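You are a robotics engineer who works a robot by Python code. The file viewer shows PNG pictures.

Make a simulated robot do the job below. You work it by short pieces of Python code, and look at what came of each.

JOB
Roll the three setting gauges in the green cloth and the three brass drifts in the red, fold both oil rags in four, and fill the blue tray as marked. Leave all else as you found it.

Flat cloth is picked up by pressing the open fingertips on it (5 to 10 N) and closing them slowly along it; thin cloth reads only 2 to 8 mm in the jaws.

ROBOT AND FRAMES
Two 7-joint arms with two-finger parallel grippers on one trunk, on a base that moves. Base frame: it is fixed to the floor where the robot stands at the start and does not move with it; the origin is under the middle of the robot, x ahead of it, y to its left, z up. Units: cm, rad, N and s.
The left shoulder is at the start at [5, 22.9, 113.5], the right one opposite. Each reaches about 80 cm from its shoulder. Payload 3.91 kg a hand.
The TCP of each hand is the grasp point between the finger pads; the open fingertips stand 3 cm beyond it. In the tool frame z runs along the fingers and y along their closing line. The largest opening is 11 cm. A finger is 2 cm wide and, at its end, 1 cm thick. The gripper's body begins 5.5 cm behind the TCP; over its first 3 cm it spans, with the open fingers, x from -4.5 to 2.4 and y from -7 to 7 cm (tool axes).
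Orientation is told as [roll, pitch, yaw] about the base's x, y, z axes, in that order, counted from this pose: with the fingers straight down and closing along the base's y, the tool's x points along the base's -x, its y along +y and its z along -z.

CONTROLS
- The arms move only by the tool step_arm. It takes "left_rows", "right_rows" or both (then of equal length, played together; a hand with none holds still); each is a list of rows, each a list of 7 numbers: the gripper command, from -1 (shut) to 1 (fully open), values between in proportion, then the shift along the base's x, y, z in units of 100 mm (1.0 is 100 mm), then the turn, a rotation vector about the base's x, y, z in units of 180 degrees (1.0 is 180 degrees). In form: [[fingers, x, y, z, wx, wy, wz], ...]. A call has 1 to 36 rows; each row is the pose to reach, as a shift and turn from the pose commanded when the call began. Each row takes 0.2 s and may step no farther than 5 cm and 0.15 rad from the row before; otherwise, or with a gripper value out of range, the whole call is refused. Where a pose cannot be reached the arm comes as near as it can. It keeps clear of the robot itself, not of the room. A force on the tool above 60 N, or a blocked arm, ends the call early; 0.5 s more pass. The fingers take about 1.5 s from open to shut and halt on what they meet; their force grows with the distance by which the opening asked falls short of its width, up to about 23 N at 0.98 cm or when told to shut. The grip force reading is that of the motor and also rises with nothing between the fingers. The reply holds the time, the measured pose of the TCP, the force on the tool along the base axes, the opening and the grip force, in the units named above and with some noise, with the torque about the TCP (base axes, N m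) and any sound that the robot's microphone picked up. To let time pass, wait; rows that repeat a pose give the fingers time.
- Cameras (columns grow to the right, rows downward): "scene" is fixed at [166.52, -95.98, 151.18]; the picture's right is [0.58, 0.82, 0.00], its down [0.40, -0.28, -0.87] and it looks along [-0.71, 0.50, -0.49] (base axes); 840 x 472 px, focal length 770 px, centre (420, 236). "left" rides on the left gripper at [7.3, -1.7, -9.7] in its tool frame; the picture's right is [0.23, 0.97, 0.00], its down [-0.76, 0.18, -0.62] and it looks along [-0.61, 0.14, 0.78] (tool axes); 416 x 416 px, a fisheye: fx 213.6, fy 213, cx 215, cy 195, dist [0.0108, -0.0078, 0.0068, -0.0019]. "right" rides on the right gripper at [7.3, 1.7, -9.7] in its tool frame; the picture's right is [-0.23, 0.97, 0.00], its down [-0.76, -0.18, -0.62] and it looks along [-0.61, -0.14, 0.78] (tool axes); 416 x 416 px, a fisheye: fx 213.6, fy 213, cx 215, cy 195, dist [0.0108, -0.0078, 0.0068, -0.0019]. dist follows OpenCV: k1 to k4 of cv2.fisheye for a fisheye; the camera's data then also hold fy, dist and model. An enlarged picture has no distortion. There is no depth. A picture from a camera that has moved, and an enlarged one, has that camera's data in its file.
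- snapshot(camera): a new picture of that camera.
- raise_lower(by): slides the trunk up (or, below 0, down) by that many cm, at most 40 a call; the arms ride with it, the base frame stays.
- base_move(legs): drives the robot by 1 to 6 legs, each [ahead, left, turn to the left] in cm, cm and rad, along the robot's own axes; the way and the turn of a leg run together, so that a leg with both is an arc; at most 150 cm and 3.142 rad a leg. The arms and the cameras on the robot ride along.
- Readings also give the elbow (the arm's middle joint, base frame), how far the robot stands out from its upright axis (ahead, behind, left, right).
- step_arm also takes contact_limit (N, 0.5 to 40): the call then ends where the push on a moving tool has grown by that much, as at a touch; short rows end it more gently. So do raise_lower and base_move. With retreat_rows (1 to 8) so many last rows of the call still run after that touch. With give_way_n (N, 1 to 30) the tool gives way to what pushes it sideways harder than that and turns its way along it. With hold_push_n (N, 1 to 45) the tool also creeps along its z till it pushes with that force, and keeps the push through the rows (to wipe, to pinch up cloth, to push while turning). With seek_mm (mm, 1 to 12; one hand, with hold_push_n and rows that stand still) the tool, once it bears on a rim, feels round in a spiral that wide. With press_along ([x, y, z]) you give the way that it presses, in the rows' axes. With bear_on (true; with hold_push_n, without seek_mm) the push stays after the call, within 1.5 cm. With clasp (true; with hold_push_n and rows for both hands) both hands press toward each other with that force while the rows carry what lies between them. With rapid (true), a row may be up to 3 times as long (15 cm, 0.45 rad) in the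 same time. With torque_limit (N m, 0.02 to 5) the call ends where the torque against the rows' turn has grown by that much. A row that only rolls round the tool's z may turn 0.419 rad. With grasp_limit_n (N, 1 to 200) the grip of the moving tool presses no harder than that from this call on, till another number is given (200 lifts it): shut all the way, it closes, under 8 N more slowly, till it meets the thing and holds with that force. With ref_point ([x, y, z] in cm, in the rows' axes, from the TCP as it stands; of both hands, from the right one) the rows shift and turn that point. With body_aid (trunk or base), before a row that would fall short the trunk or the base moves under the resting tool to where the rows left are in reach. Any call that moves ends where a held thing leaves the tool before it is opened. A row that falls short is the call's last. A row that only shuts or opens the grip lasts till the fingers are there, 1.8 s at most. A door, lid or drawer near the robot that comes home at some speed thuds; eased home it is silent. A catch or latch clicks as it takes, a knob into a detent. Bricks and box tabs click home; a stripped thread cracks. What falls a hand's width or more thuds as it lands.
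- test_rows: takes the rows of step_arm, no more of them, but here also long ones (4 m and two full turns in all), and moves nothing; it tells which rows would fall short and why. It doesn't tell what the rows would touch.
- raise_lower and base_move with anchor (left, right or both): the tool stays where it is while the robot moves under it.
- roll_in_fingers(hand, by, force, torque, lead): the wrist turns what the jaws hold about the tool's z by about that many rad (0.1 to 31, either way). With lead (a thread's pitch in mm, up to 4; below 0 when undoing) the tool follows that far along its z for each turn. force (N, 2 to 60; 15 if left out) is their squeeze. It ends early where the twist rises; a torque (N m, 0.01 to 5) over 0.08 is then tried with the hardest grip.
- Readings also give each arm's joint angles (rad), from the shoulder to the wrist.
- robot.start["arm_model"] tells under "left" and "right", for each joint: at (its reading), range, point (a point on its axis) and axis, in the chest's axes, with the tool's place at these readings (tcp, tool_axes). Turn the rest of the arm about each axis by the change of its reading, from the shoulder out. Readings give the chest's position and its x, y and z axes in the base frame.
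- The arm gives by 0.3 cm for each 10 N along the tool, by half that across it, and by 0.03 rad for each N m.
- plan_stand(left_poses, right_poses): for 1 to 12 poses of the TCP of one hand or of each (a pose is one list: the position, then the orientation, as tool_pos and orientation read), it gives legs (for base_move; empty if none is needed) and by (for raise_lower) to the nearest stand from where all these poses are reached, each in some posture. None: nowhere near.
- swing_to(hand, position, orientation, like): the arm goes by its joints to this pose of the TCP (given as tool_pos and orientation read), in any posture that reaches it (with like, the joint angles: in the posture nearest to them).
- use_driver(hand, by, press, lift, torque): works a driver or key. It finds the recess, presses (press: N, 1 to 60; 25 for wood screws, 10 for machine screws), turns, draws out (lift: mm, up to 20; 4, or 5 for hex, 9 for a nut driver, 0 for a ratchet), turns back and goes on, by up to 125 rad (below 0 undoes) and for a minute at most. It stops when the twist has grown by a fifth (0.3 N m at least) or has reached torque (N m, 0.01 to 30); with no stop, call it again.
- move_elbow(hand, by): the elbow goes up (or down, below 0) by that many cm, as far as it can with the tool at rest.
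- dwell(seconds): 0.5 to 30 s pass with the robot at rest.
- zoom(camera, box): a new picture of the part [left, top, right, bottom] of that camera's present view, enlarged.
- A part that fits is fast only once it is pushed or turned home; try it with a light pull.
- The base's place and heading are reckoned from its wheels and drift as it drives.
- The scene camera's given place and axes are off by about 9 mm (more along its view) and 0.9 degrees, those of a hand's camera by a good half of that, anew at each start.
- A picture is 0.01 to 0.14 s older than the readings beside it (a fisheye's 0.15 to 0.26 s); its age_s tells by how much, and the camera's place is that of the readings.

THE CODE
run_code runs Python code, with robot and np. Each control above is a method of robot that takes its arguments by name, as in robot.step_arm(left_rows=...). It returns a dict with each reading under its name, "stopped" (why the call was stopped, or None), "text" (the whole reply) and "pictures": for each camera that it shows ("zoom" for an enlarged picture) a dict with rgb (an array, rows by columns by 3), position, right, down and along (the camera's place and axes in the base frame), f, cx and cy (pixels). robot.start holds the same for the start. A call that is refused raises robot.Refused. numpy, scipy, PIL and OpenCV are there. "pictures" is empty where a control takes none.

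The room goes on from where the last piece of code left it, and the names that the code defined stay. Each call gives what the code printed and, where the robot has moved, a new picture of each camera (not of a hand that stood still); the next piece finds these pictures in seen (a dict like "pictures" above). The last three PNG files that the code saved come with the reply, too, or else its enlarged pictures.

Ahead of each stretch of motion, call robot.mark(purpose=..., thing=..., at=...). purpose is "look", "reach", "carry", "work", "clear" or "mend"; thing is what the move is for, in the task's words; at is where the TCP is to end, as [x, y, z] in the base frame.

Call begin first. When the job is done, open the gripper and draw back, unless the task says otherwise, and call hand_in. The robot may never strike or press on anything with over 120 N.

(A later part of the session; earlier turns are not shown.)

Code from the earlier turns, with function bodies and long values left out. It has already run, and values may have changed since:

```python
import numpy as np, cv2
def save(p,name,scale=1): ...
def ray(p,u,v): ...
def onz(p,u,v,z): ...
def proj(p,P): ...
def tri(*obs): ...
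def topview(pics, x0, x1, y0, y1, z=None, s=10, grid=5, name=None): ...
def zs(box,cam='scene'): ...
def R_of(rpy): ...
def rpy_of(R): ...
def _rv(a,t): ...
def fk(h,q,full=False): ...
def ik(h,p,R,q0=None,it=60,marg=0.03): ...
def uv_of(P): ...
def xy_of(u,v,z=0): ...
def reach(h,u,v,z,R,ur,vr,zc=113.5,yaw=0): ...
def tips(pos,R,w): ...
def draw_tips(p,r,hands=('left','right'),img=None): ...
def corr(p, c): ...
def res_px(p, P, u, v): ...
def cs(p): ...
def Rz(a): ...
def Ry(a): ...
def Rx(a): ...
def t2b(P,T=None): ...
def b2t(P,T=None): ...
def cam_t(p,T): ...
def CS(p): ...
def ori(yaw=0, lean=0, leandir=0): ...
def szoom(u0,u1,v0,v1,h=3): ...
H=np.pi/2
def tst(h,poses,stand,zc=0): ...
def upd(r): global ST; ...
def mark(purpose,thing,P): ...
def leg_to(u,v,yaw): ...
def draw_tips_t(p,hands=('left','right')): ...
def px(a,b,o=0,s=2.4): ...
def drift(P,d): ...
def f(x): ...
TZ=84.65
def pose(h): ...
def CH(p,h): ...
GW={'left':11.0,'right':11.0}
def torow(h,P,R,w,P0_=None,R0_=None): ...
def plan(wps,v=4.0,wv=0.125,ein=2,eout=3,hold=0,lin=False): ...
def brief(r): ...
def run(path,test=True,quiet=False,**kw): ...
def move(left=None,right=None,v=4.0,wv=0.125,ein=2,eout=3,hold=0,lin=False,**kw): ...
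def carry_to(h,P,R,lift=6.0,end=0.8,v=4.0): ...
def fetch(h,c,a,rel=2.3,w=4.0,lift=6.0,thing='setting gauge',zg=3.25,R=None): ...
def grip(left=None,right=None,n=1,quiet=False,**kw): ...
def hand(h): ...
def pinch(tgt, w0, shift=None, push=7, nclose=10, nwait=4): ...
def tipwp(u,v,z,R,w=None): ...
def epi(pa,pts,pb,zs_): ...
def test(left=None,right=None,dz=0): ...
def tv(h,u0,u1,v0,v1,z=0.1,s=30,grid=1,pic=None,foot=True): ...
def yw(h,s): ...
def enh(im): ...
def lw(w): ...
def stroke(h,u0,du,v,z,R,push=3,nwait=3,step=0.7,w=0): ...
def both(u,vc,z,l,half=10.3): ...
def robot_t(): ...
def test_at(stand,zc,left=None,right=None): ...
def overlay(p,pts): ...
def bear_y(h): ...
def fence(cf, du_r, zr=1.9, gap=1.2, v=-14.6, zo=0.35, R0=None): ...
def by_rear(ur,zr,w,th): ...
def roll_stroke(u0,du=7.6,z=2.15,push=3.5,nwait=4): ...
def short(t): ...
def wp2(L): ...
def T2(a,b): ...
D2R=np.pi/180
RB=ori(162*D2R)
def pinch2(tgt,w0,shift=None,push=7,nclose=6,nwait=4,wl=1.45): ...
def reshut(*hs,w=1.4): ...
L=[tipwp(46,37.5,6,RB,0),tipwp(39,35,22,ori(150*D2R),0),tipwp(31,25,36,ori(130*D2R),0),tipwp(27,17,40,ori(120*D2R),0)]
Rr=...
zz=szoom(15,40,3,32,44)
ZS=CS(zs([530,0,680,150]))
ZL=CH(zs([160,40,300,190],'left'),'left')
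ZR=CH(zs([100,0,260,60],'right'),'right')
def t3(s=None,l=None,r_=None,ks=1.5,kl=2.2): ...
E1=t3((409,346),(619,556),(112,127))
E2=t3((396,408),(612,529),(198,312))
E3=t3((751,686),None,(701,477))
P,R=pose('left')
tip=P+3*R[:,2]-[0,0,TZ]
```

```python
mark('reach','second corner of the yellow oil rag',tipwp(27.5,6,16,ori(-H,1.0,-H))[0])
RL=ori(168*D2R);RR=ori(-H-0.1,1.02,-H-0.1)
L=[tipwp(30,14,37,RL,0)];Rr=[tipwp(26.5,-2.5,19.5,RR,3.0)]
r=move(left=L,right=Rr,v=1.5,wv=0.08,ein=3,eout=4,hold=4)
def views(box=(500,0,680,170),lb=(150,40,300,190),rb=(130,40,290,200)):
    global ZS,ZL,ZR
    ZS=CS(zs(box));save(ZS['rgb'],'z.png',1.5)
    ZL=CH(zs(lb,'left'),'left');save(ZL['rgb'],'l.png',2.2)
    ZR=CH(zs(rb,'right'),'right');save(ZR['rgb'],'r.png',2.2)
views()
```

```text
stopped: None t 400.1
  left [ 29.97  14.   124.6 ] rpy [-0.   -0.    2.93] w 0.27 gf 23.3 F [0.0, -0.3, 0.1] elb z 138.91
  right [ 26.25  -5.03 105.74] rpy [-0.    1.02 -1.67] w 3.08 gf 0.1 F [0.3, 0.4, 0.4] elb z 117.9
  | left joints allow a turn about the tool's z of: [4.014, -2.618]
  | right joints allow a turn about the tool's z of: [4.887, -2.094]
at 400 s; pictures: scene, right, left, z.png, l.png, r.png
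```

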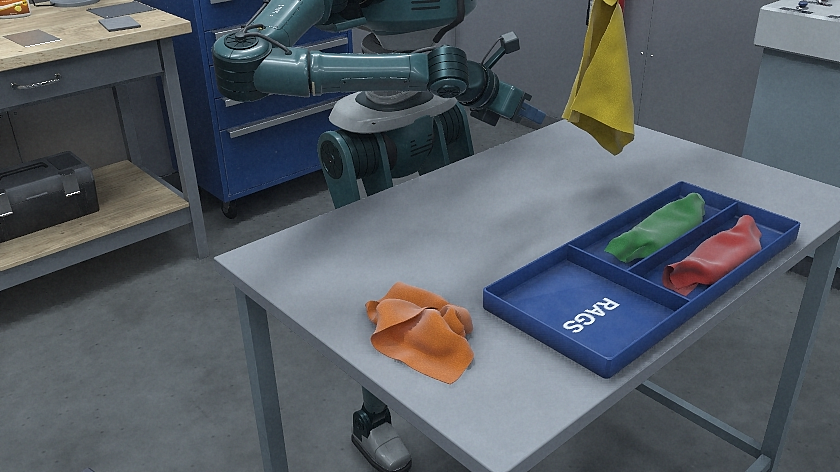

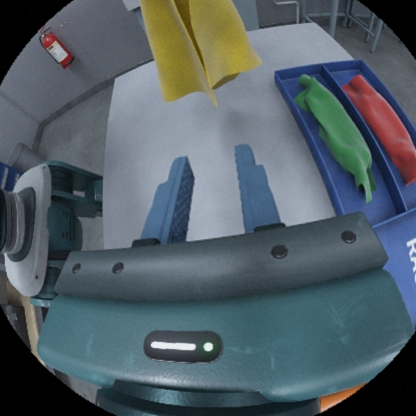

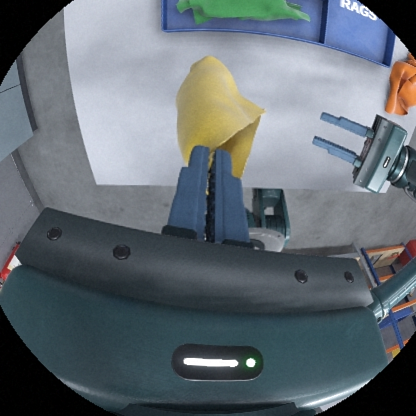

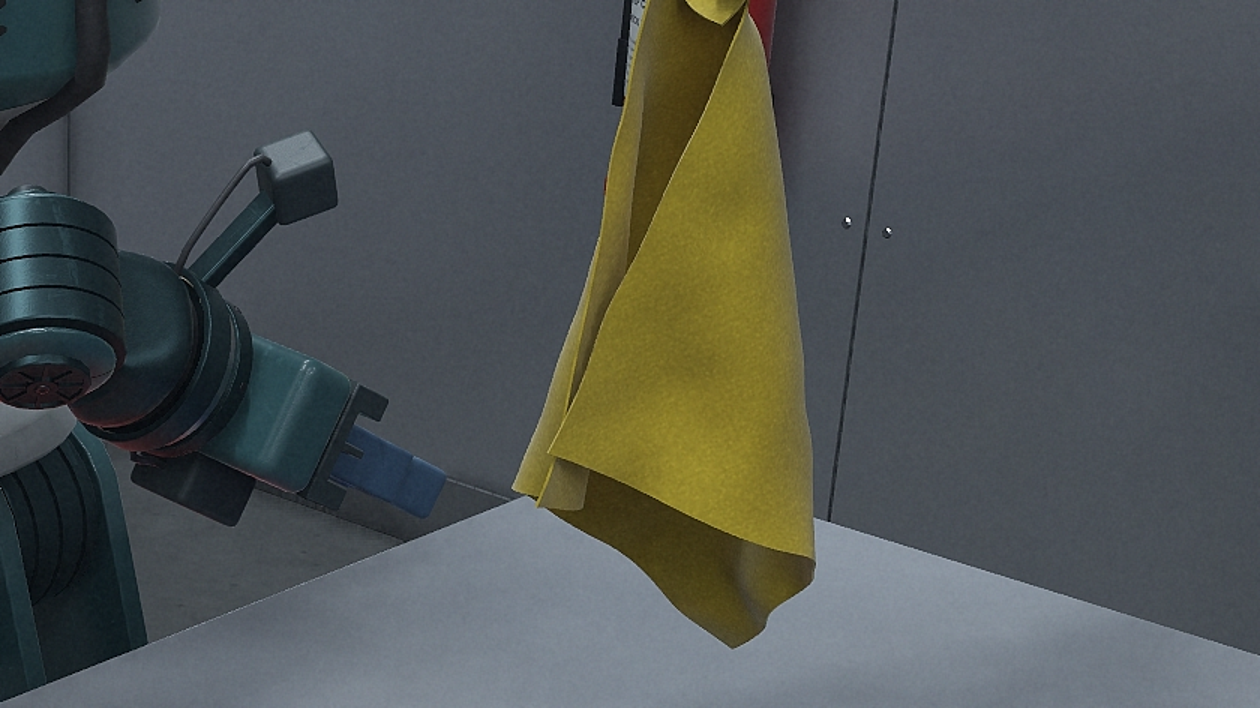

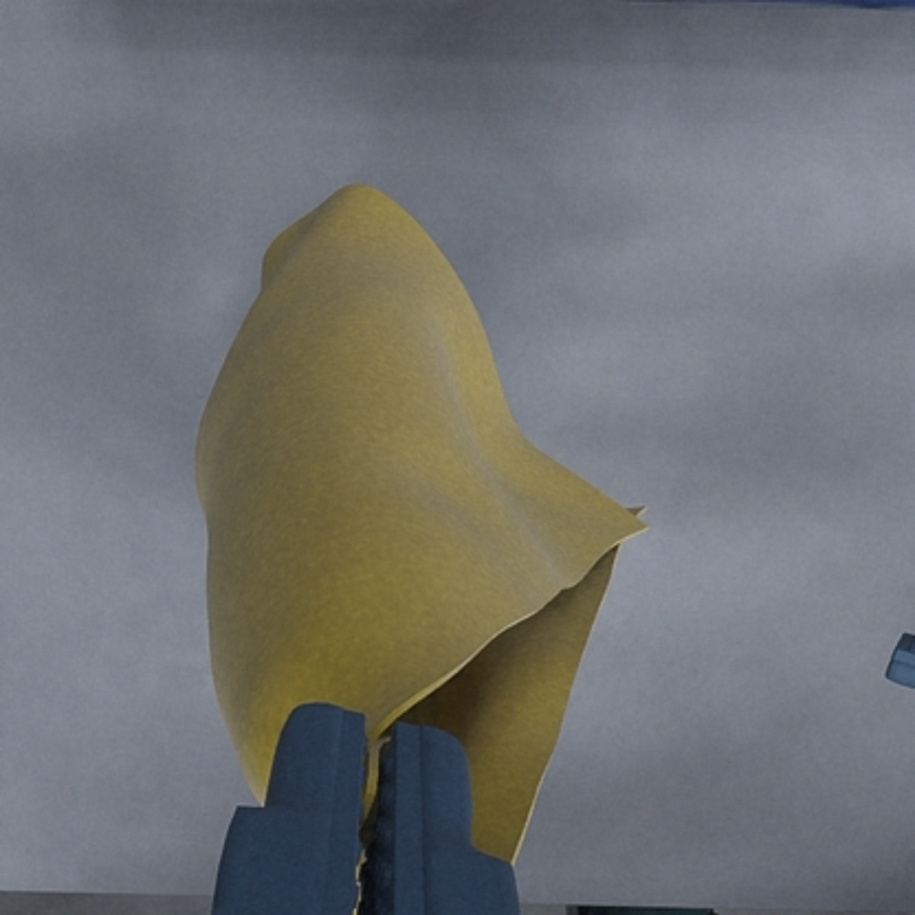

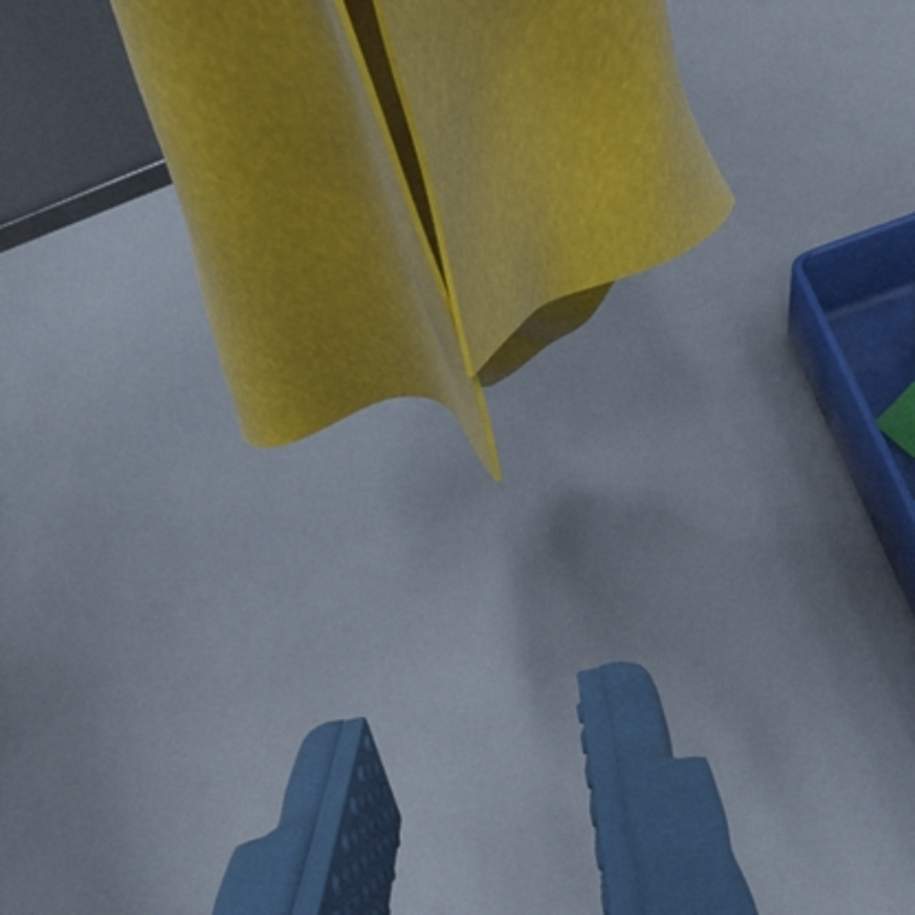

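```python
for nm,s,l,r_ in [('E1',(548,454),(648,528),(473,377)),('E2',(538,507),(646,507),(499,481))]:
    print(nm,t3(s,l,r_),t3(None,l,r_),t3(s,None,r_),t3(s,l))
# fingertip of the right hand as seen by the scene and left cameras, against the told pose
P,R=pose('right');tp=P+3*R[:,2];print('tip',tp-[0,0,TZ],R)
im=draw_tips_t(ZS,('right',));save(im,'z.png',1.5)
pl=hand('left');zl2=CH(zs([230,70,400,200],'left'),'left');save(draw_tips_t(zl2,('right',)),'l.png',2.2)
save(draw_tips_t(ZR,('right',)),'r.png',2.2)
```

```text
E1 (array([27.93,  6.2 , 18.75]), [0.22, 0.15, 0.21]) (array([27.91,  6.22, 18.45]), [0.06, 0.06]) (array([27.92,  6.  , 18.89]), [0.19, 0.19]) (array([28.01,  6.26, 18.94]), [0.12, 0.12])
E2 (array([27.9 ,  5.8 , 16.47]), [0.24, 0.15, 0.26]) (array([27.87,  5.82, 16.08]), [0.05, 0.05]) (array([27.92,  5.56, 16.64]), [0.22, 0.22]) (array([27.99,  5.9 , 16.67]), [0.1, 0.1])
tip [26.49 -2.48 19.51] [[ 0.05  1.    0.08]
 [ 0.52 -0.09  0.85]
 [ 0.85 -0.   -0.53]]
at 400 s; pictures: z.png, l.png, r.png
```

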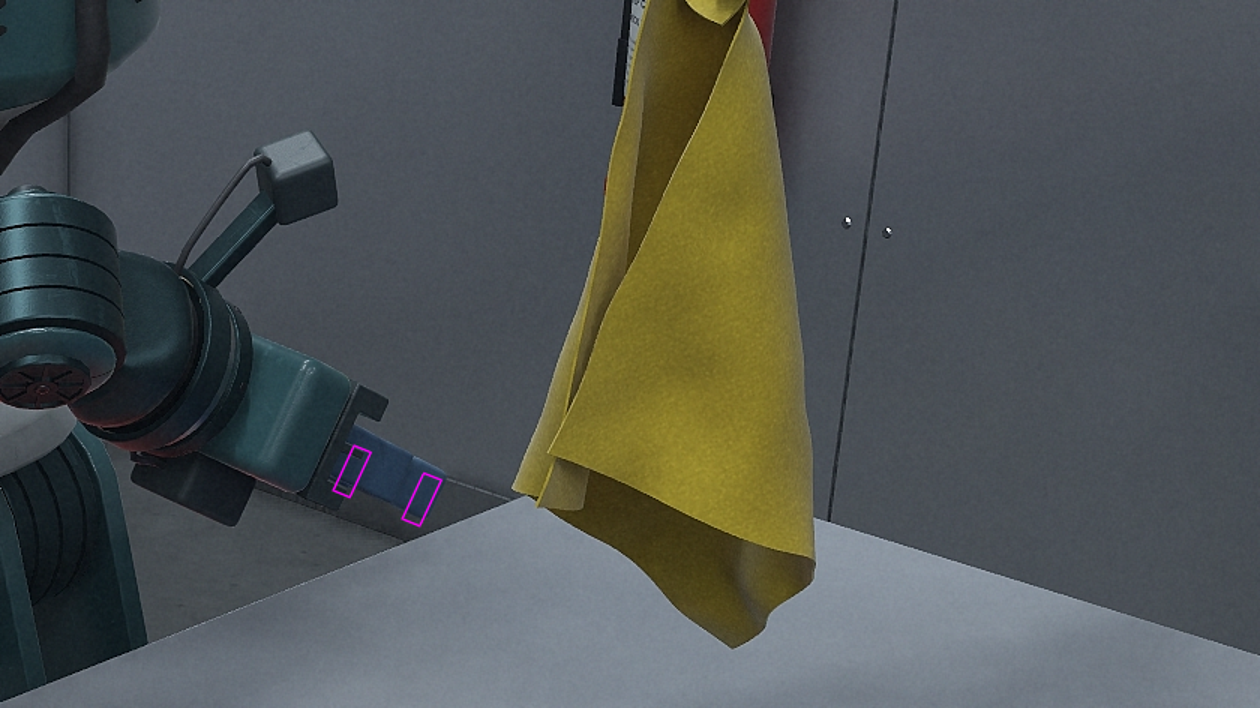

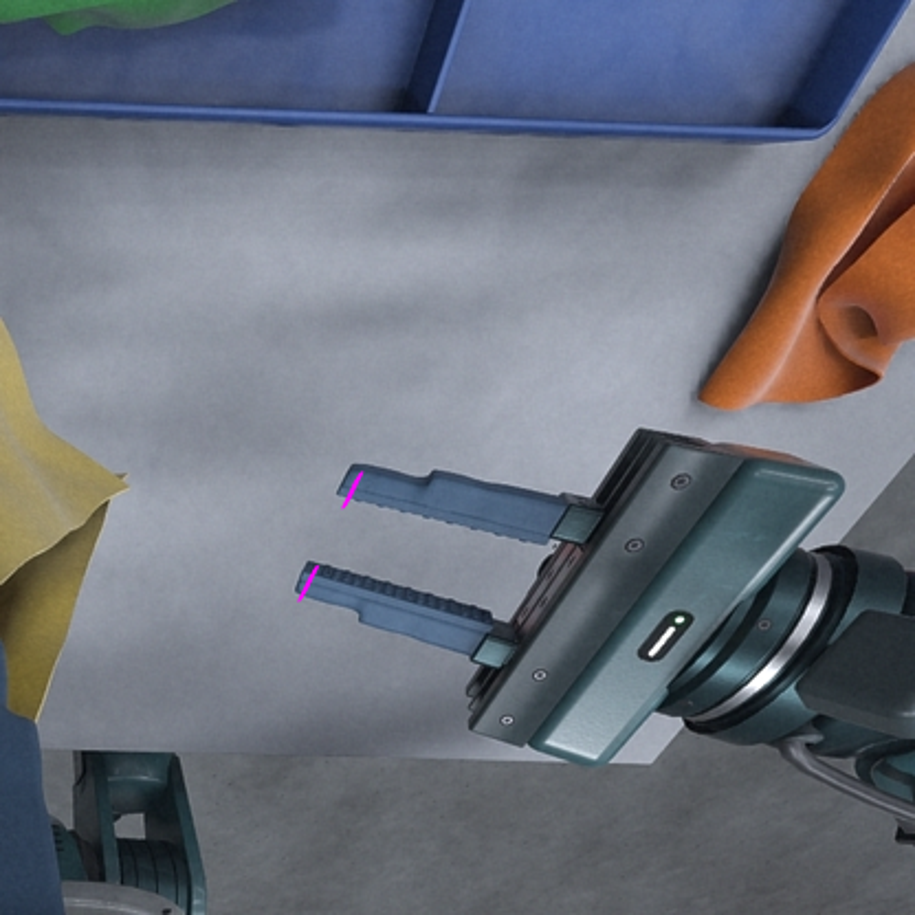

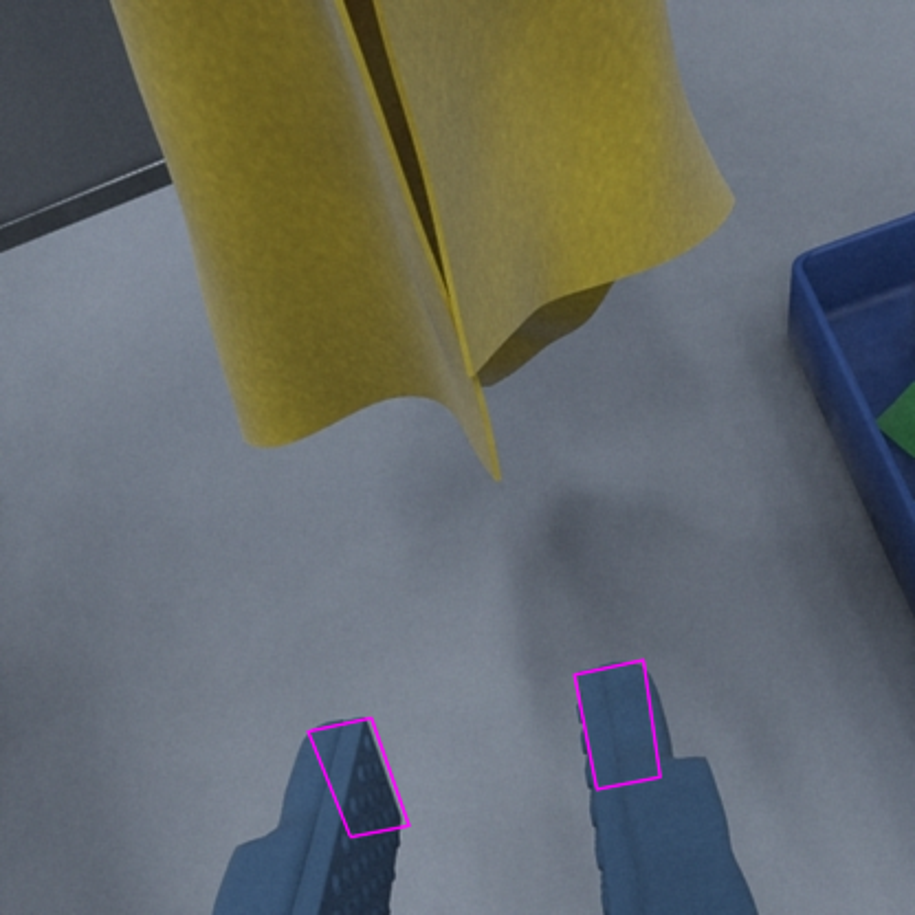

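```python
RR=ori(-H-0.1,1.22,-H-0.1);f=RR[:,2]
T=np.array([27.65,7.35,16.2])
r=move(right=[tipwp(*(T-4*f),RR,2.4),tipwp(*T,RR,2.2)],v=[1.8,1.0],hold=1)
views(box=(530,70,620,140),lb=(220,70,320,160),rb=(150,90,270,210))
```

```text
stopped: None t 402.6
  left [ 29.97  13.99 124.6 ] rpy [-0.   -0.    2.93] w 0.27 gf 22.8 F [0.0, -0.4, 0.0] elb z 138.91
  right [ 27.34   4.52 101.86] rpy [ 0.01  1.22 -1.67] w 2.38 gf 0.0 F [0.2, 0.1, -0.1] elb z 111.91
  | right joints allow a turn about the tool's z of: [5.76, -2.094]
at 403 s; pictures: scene, right, z.png, l.png, r.png
```

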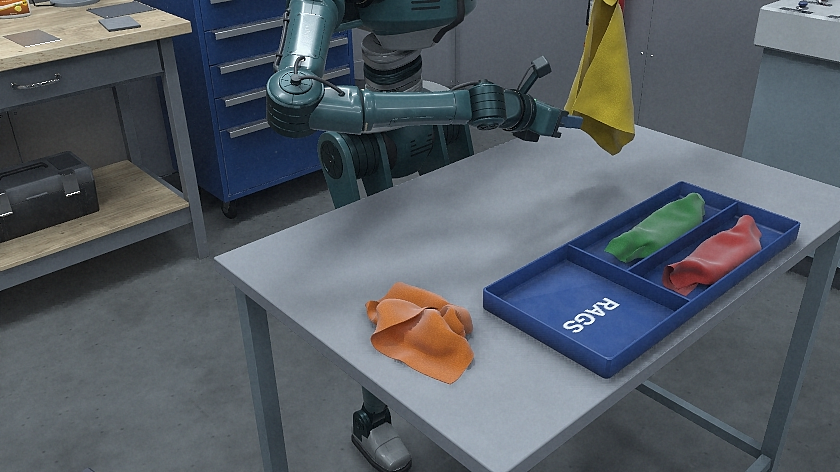

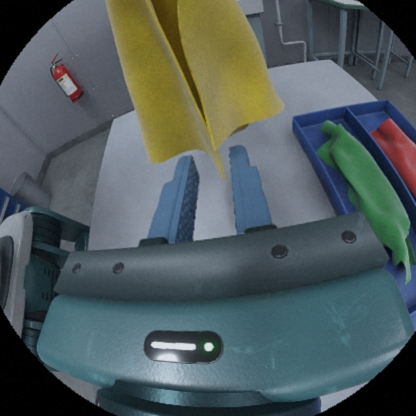

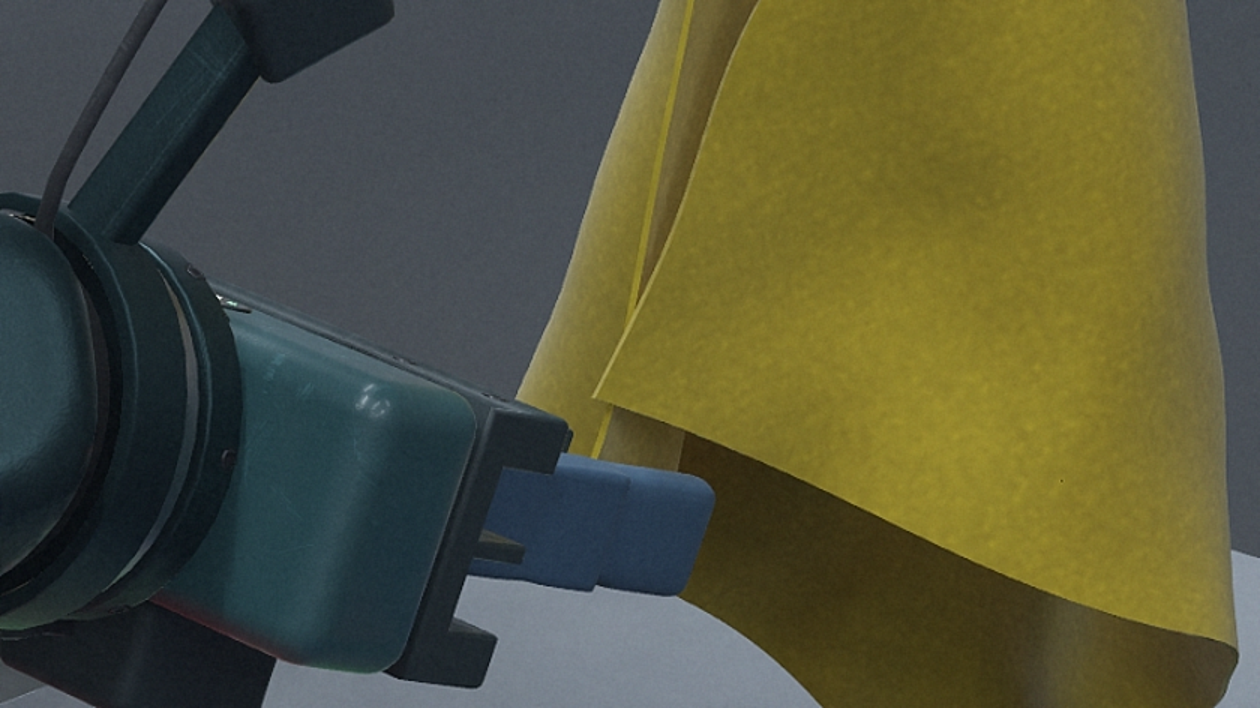

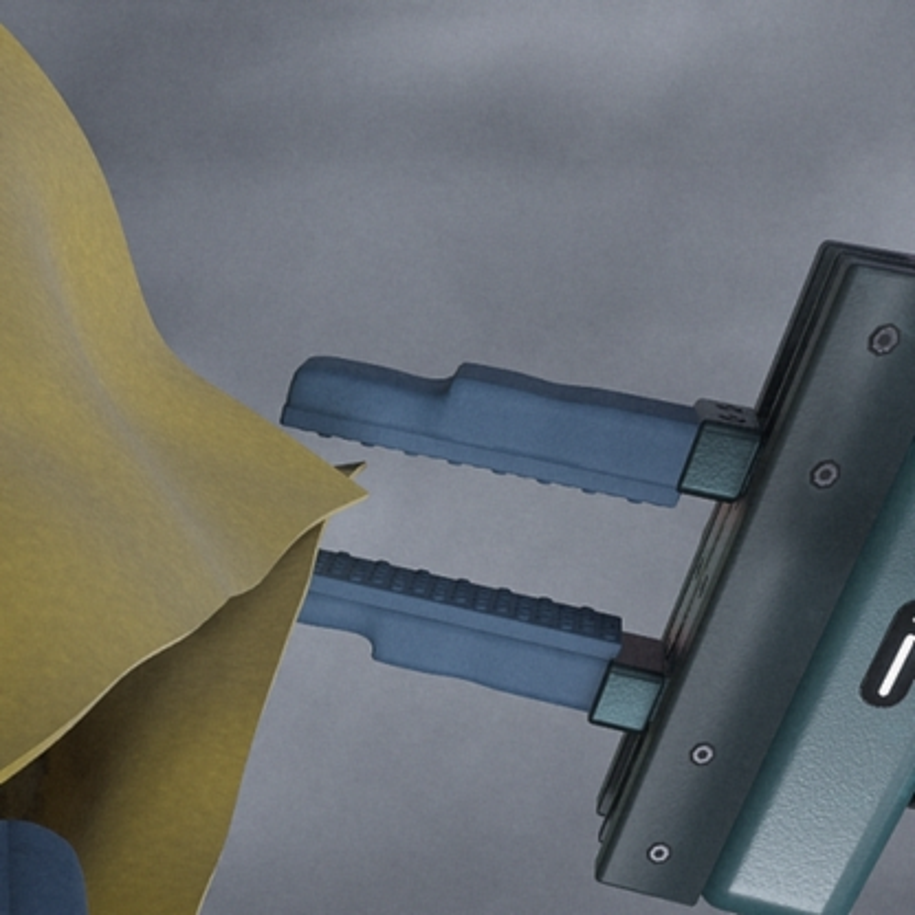

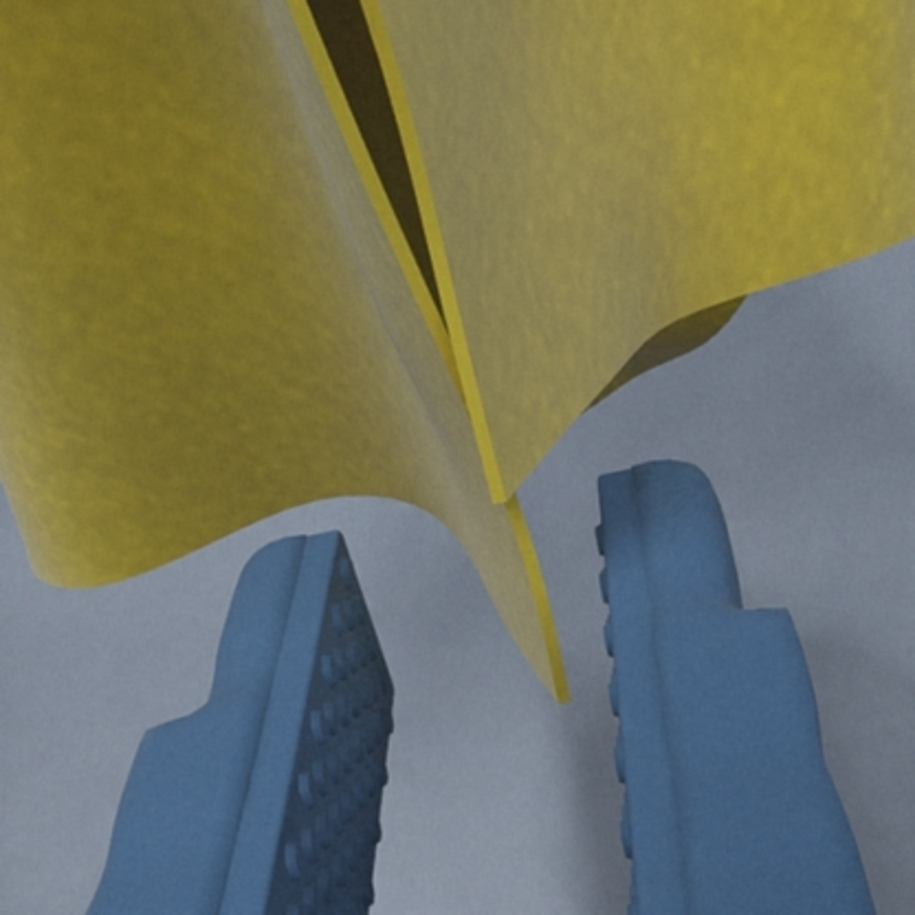

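```python
T2_=T+0.35*f+0.25*RR[:,0]+[0.2,0,0]
rows=[torow('right',*tipwp(*T2_,RR,2.2))]*2+[torow('right',*tipwp(*T2_,RR,0))]*2
r=upd(robot.step_arm(right_rows=rows));GW['right']=0;brief(r)
views(box=(530,70,620,140),lb=(220,70,320,160),rb=(150,90,270,210))
```

```text
stopped: None t 404.2
  left [ 29.97  13.99 124.6 ] rpy [-0.   -0.    2.93] w 0.27 gf 23.1 F [0.0, -0.3, 0.1] elb z 138.91
  right [ 27.67   4.97 102.02] rpy [-0.02  1.22 -1.69] w 0.19 gf 22.7 F [0.5, 0.3, 0.0] elb z 111.79
  | right joints allow a turn about the tool's z of: [5.76, -2.094]
at 405 s; pictures: scene, right, z.png, l.png, r.png
```

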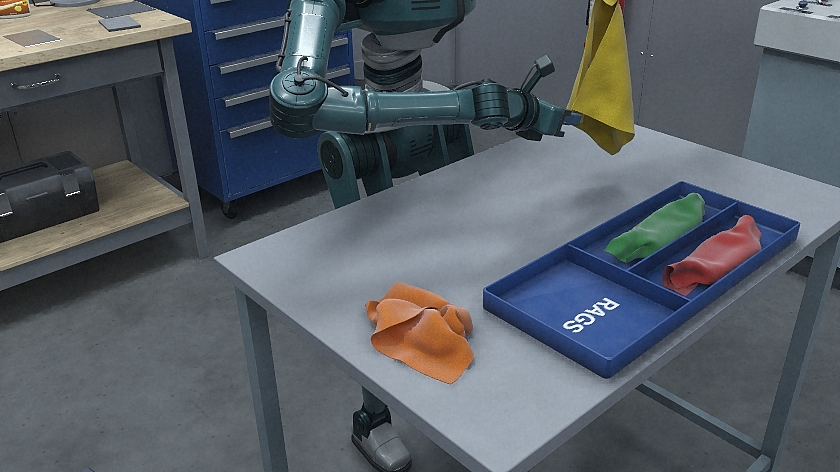

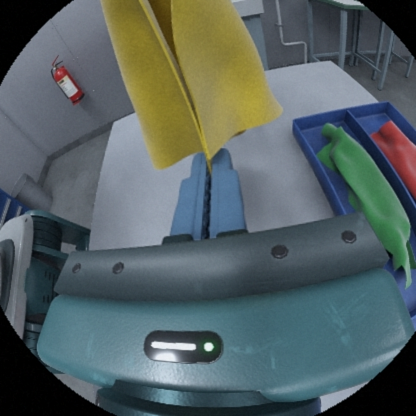

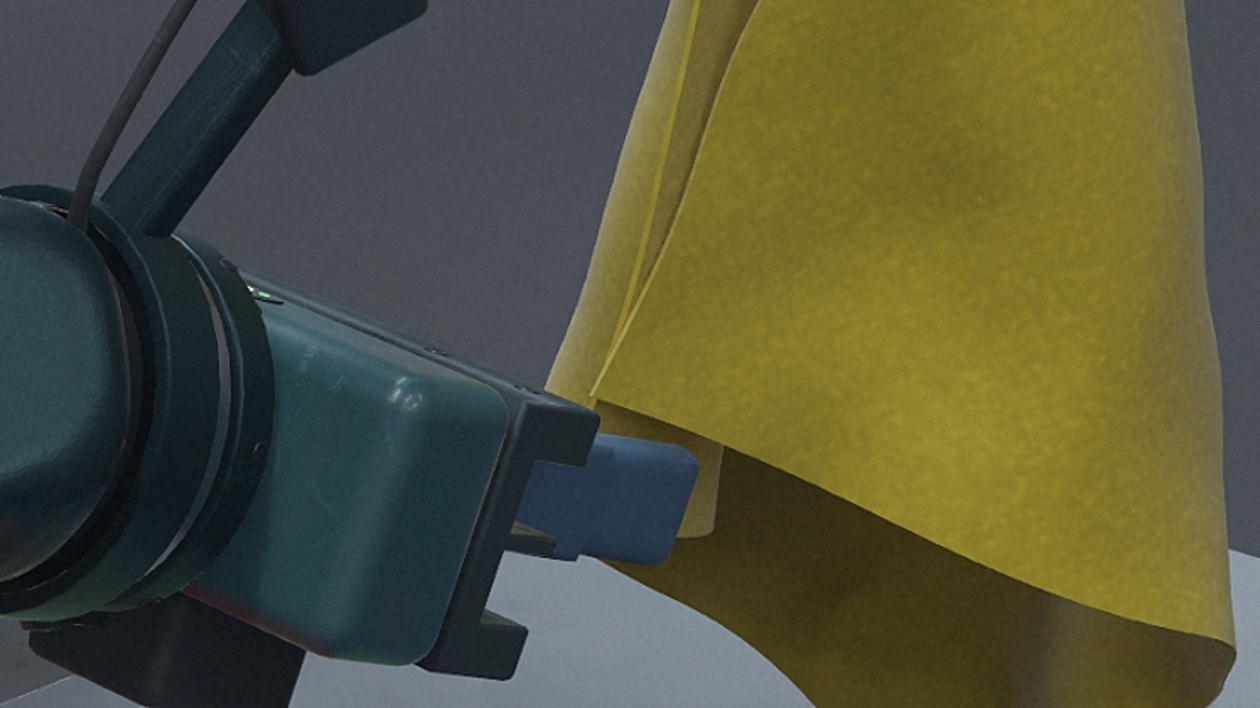

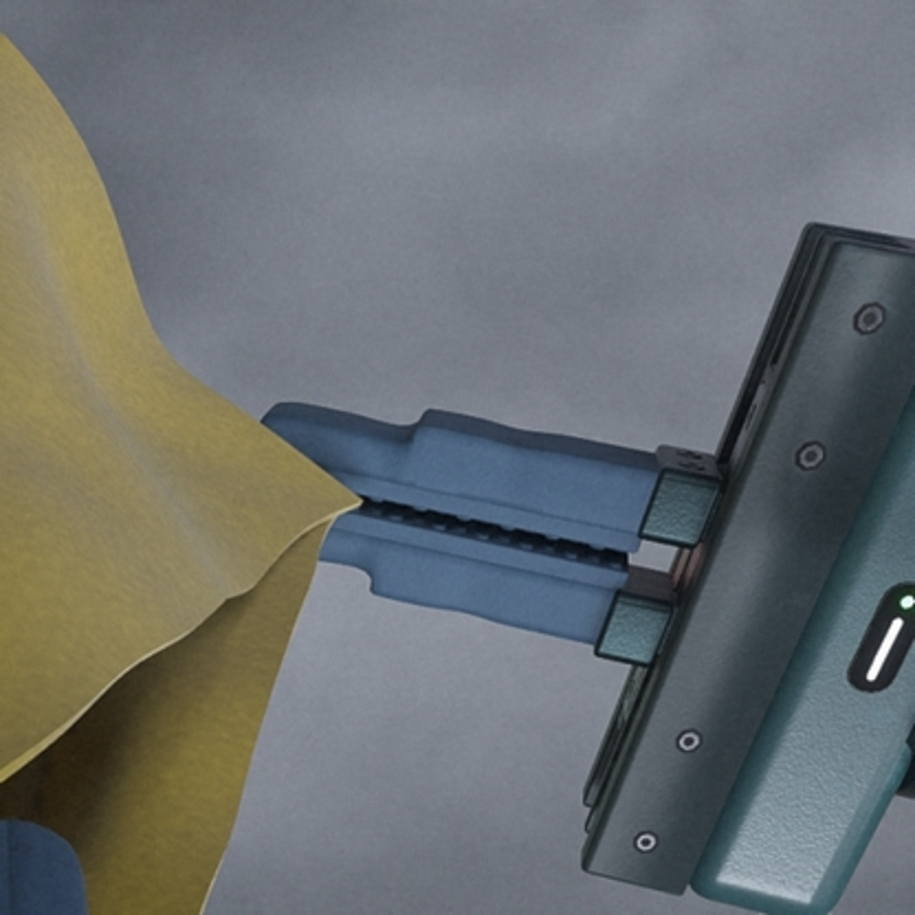

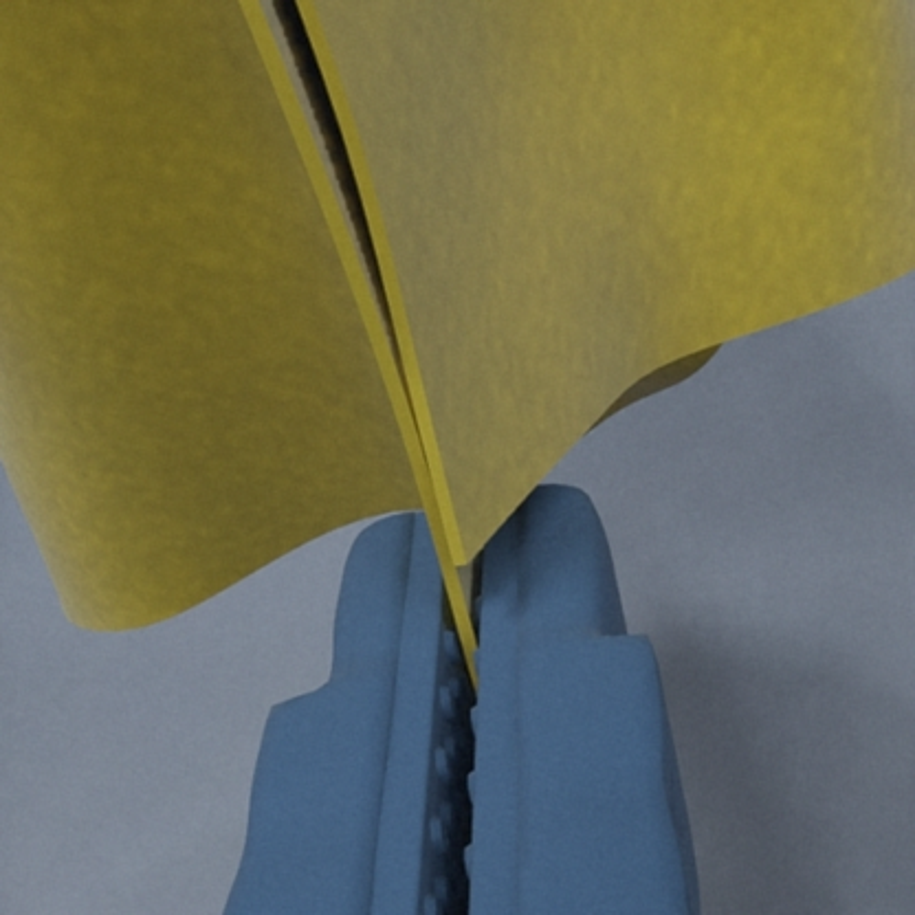

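```python
mark('work','yellow oil rag: spread it',tipwp(30,-3.5,29.5,ori(-H))[0])
L=[tipwp(30,16,35.5,ori(200*D2R),0),tipwp(30,17,32,ori(238*D2R),0),tipwp(30,17.5,29.5,ori(270*D2R),0)]
Rr=[tipwp(29,2.5,19.6,ori(-H-0.05,0.82,-H),0),tipwp(29.7,-2.4,24.2,ori(-H,0.33,-H),0),tipwp(30,-3.4,29.5,ori(-H),0)]
print(short(test(L,Rr)))
r=move(left=L,right=Rr,v=1.6,wv=0.1,hold=3)
views(box=(470,0,690,200),lb=(100,20,330,250),rb=(100,20,330,250))
```

```text
OK
stopped: None t 409.5
  left [ 30.04  17.46 117.24] rpy [ 0.    0.   -1.57] w 0.27 gf 22.7 F [0.0, 0.0, 0.1] elb z 140.19
  right [ 30.01  -3.45 117.16] rpy [-0.    0.01 -1.57] w 0.19 gf 22.9 F [0.4, 0.1, -0.3] elb z 133.2
  | left joints allow a turn about the tool's z of: [5.76, -0.698]
  | right joints allow a turn about the tool's z of: [3.84, -2.618]
at 412 s; pictures: scene, right, left, z.png, l.png, r.png
```

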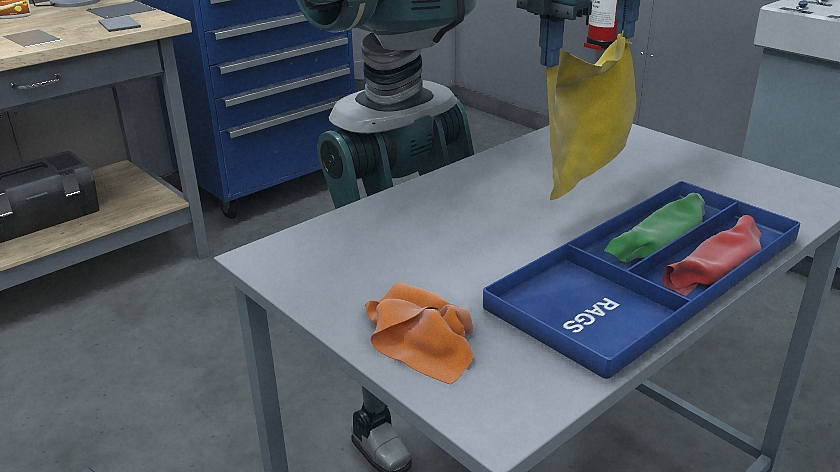

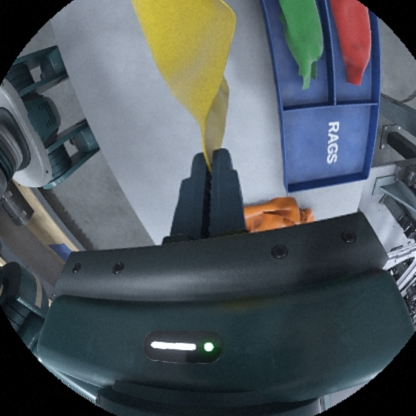

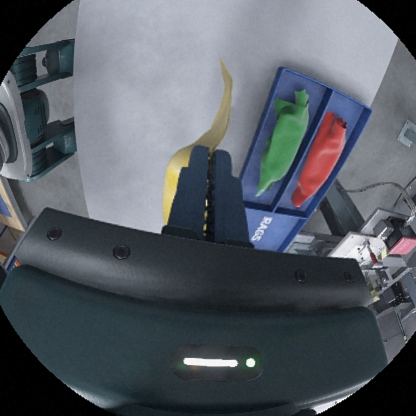

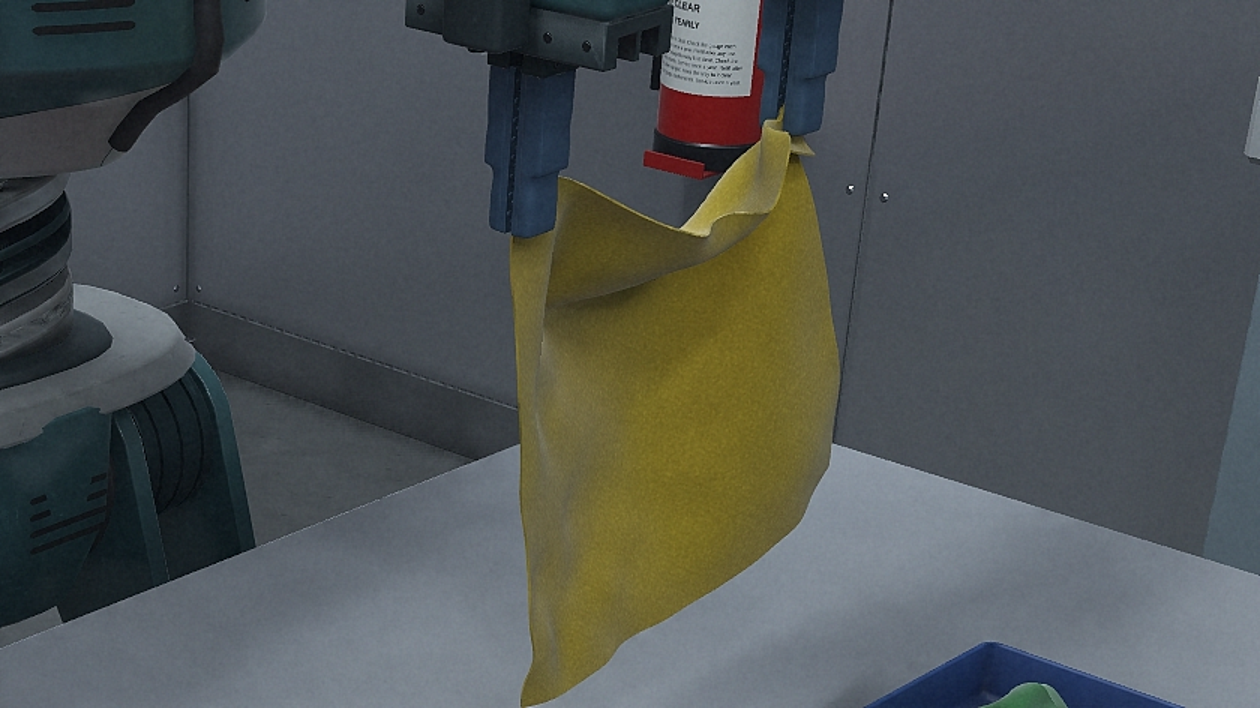

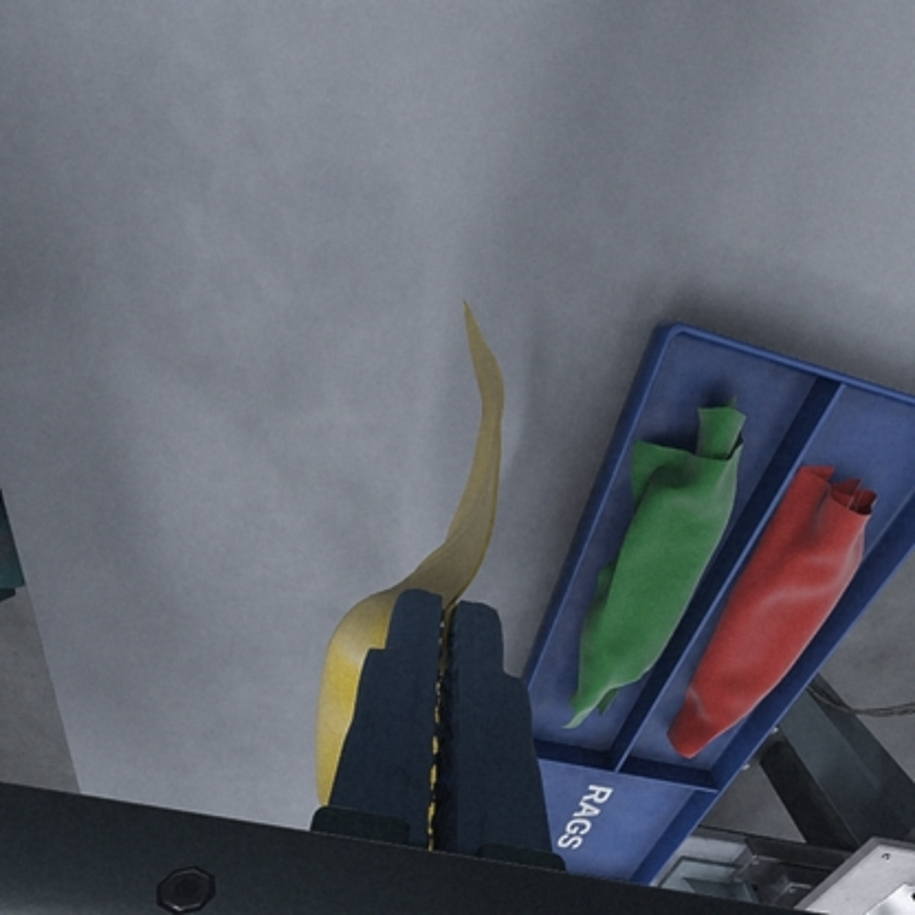

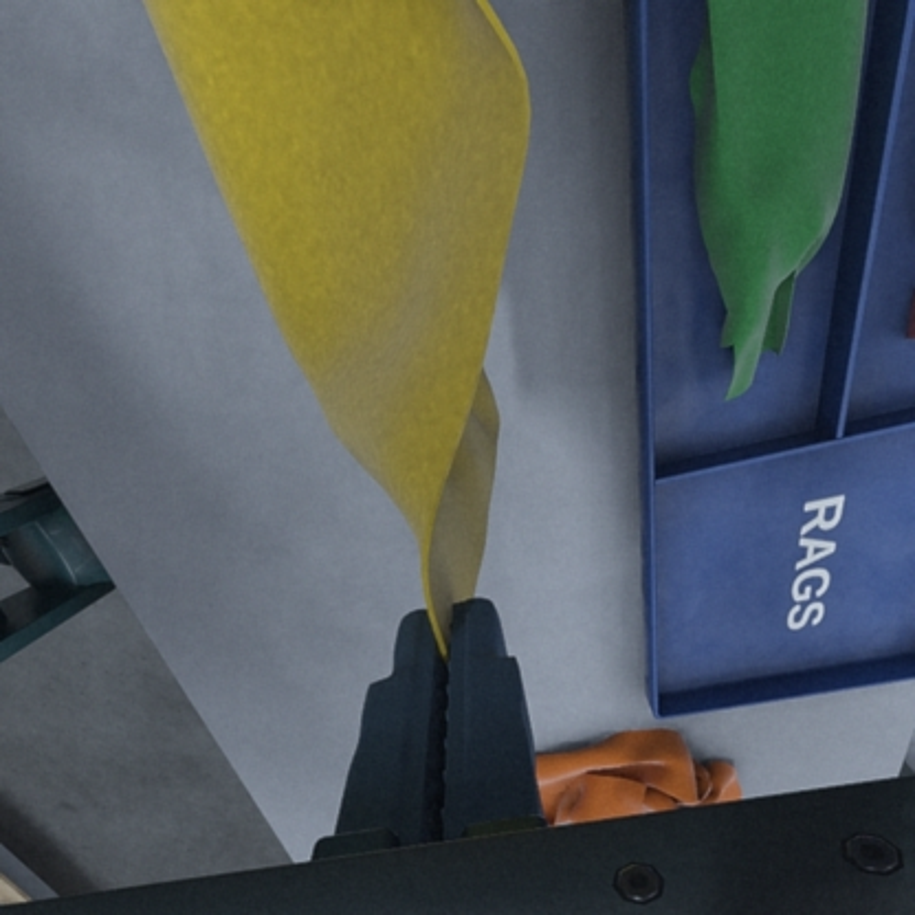

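```python
RL=ori(270*D2R)
r=move(left=[tipwp(30,18.3,29,RL,0)],right=[tipwp(30,-4.2,29,ori(-H),0)],v=0.6,hold=3)
views(box=(470,0,690,220),lb=(100,20,330,250),rb=(100,0,330,230))
```

```text
stopped: None t 416.1
  left [ 29.98  18.29 116.64] rpy [ 0.    0.   -1.57] w 0.27 gf 23.6 F [0.0, -0.1, -0.1] elb z 139.79
  right [ 30.    -4.16 116.63] rpy [-0.   -0.01 -1.57] w 0.19 gf 23.5 F [0.3, 0.3, -0.2] elb z 132.99
  | left joints allow a turn about the tool's z of: [5.76, -0.698]
  | right joints allow a turn about the tool's z of: [3.84, -2.618]
at 416 s; pictures: scene, right, left, z.png, l.png, r.png
```

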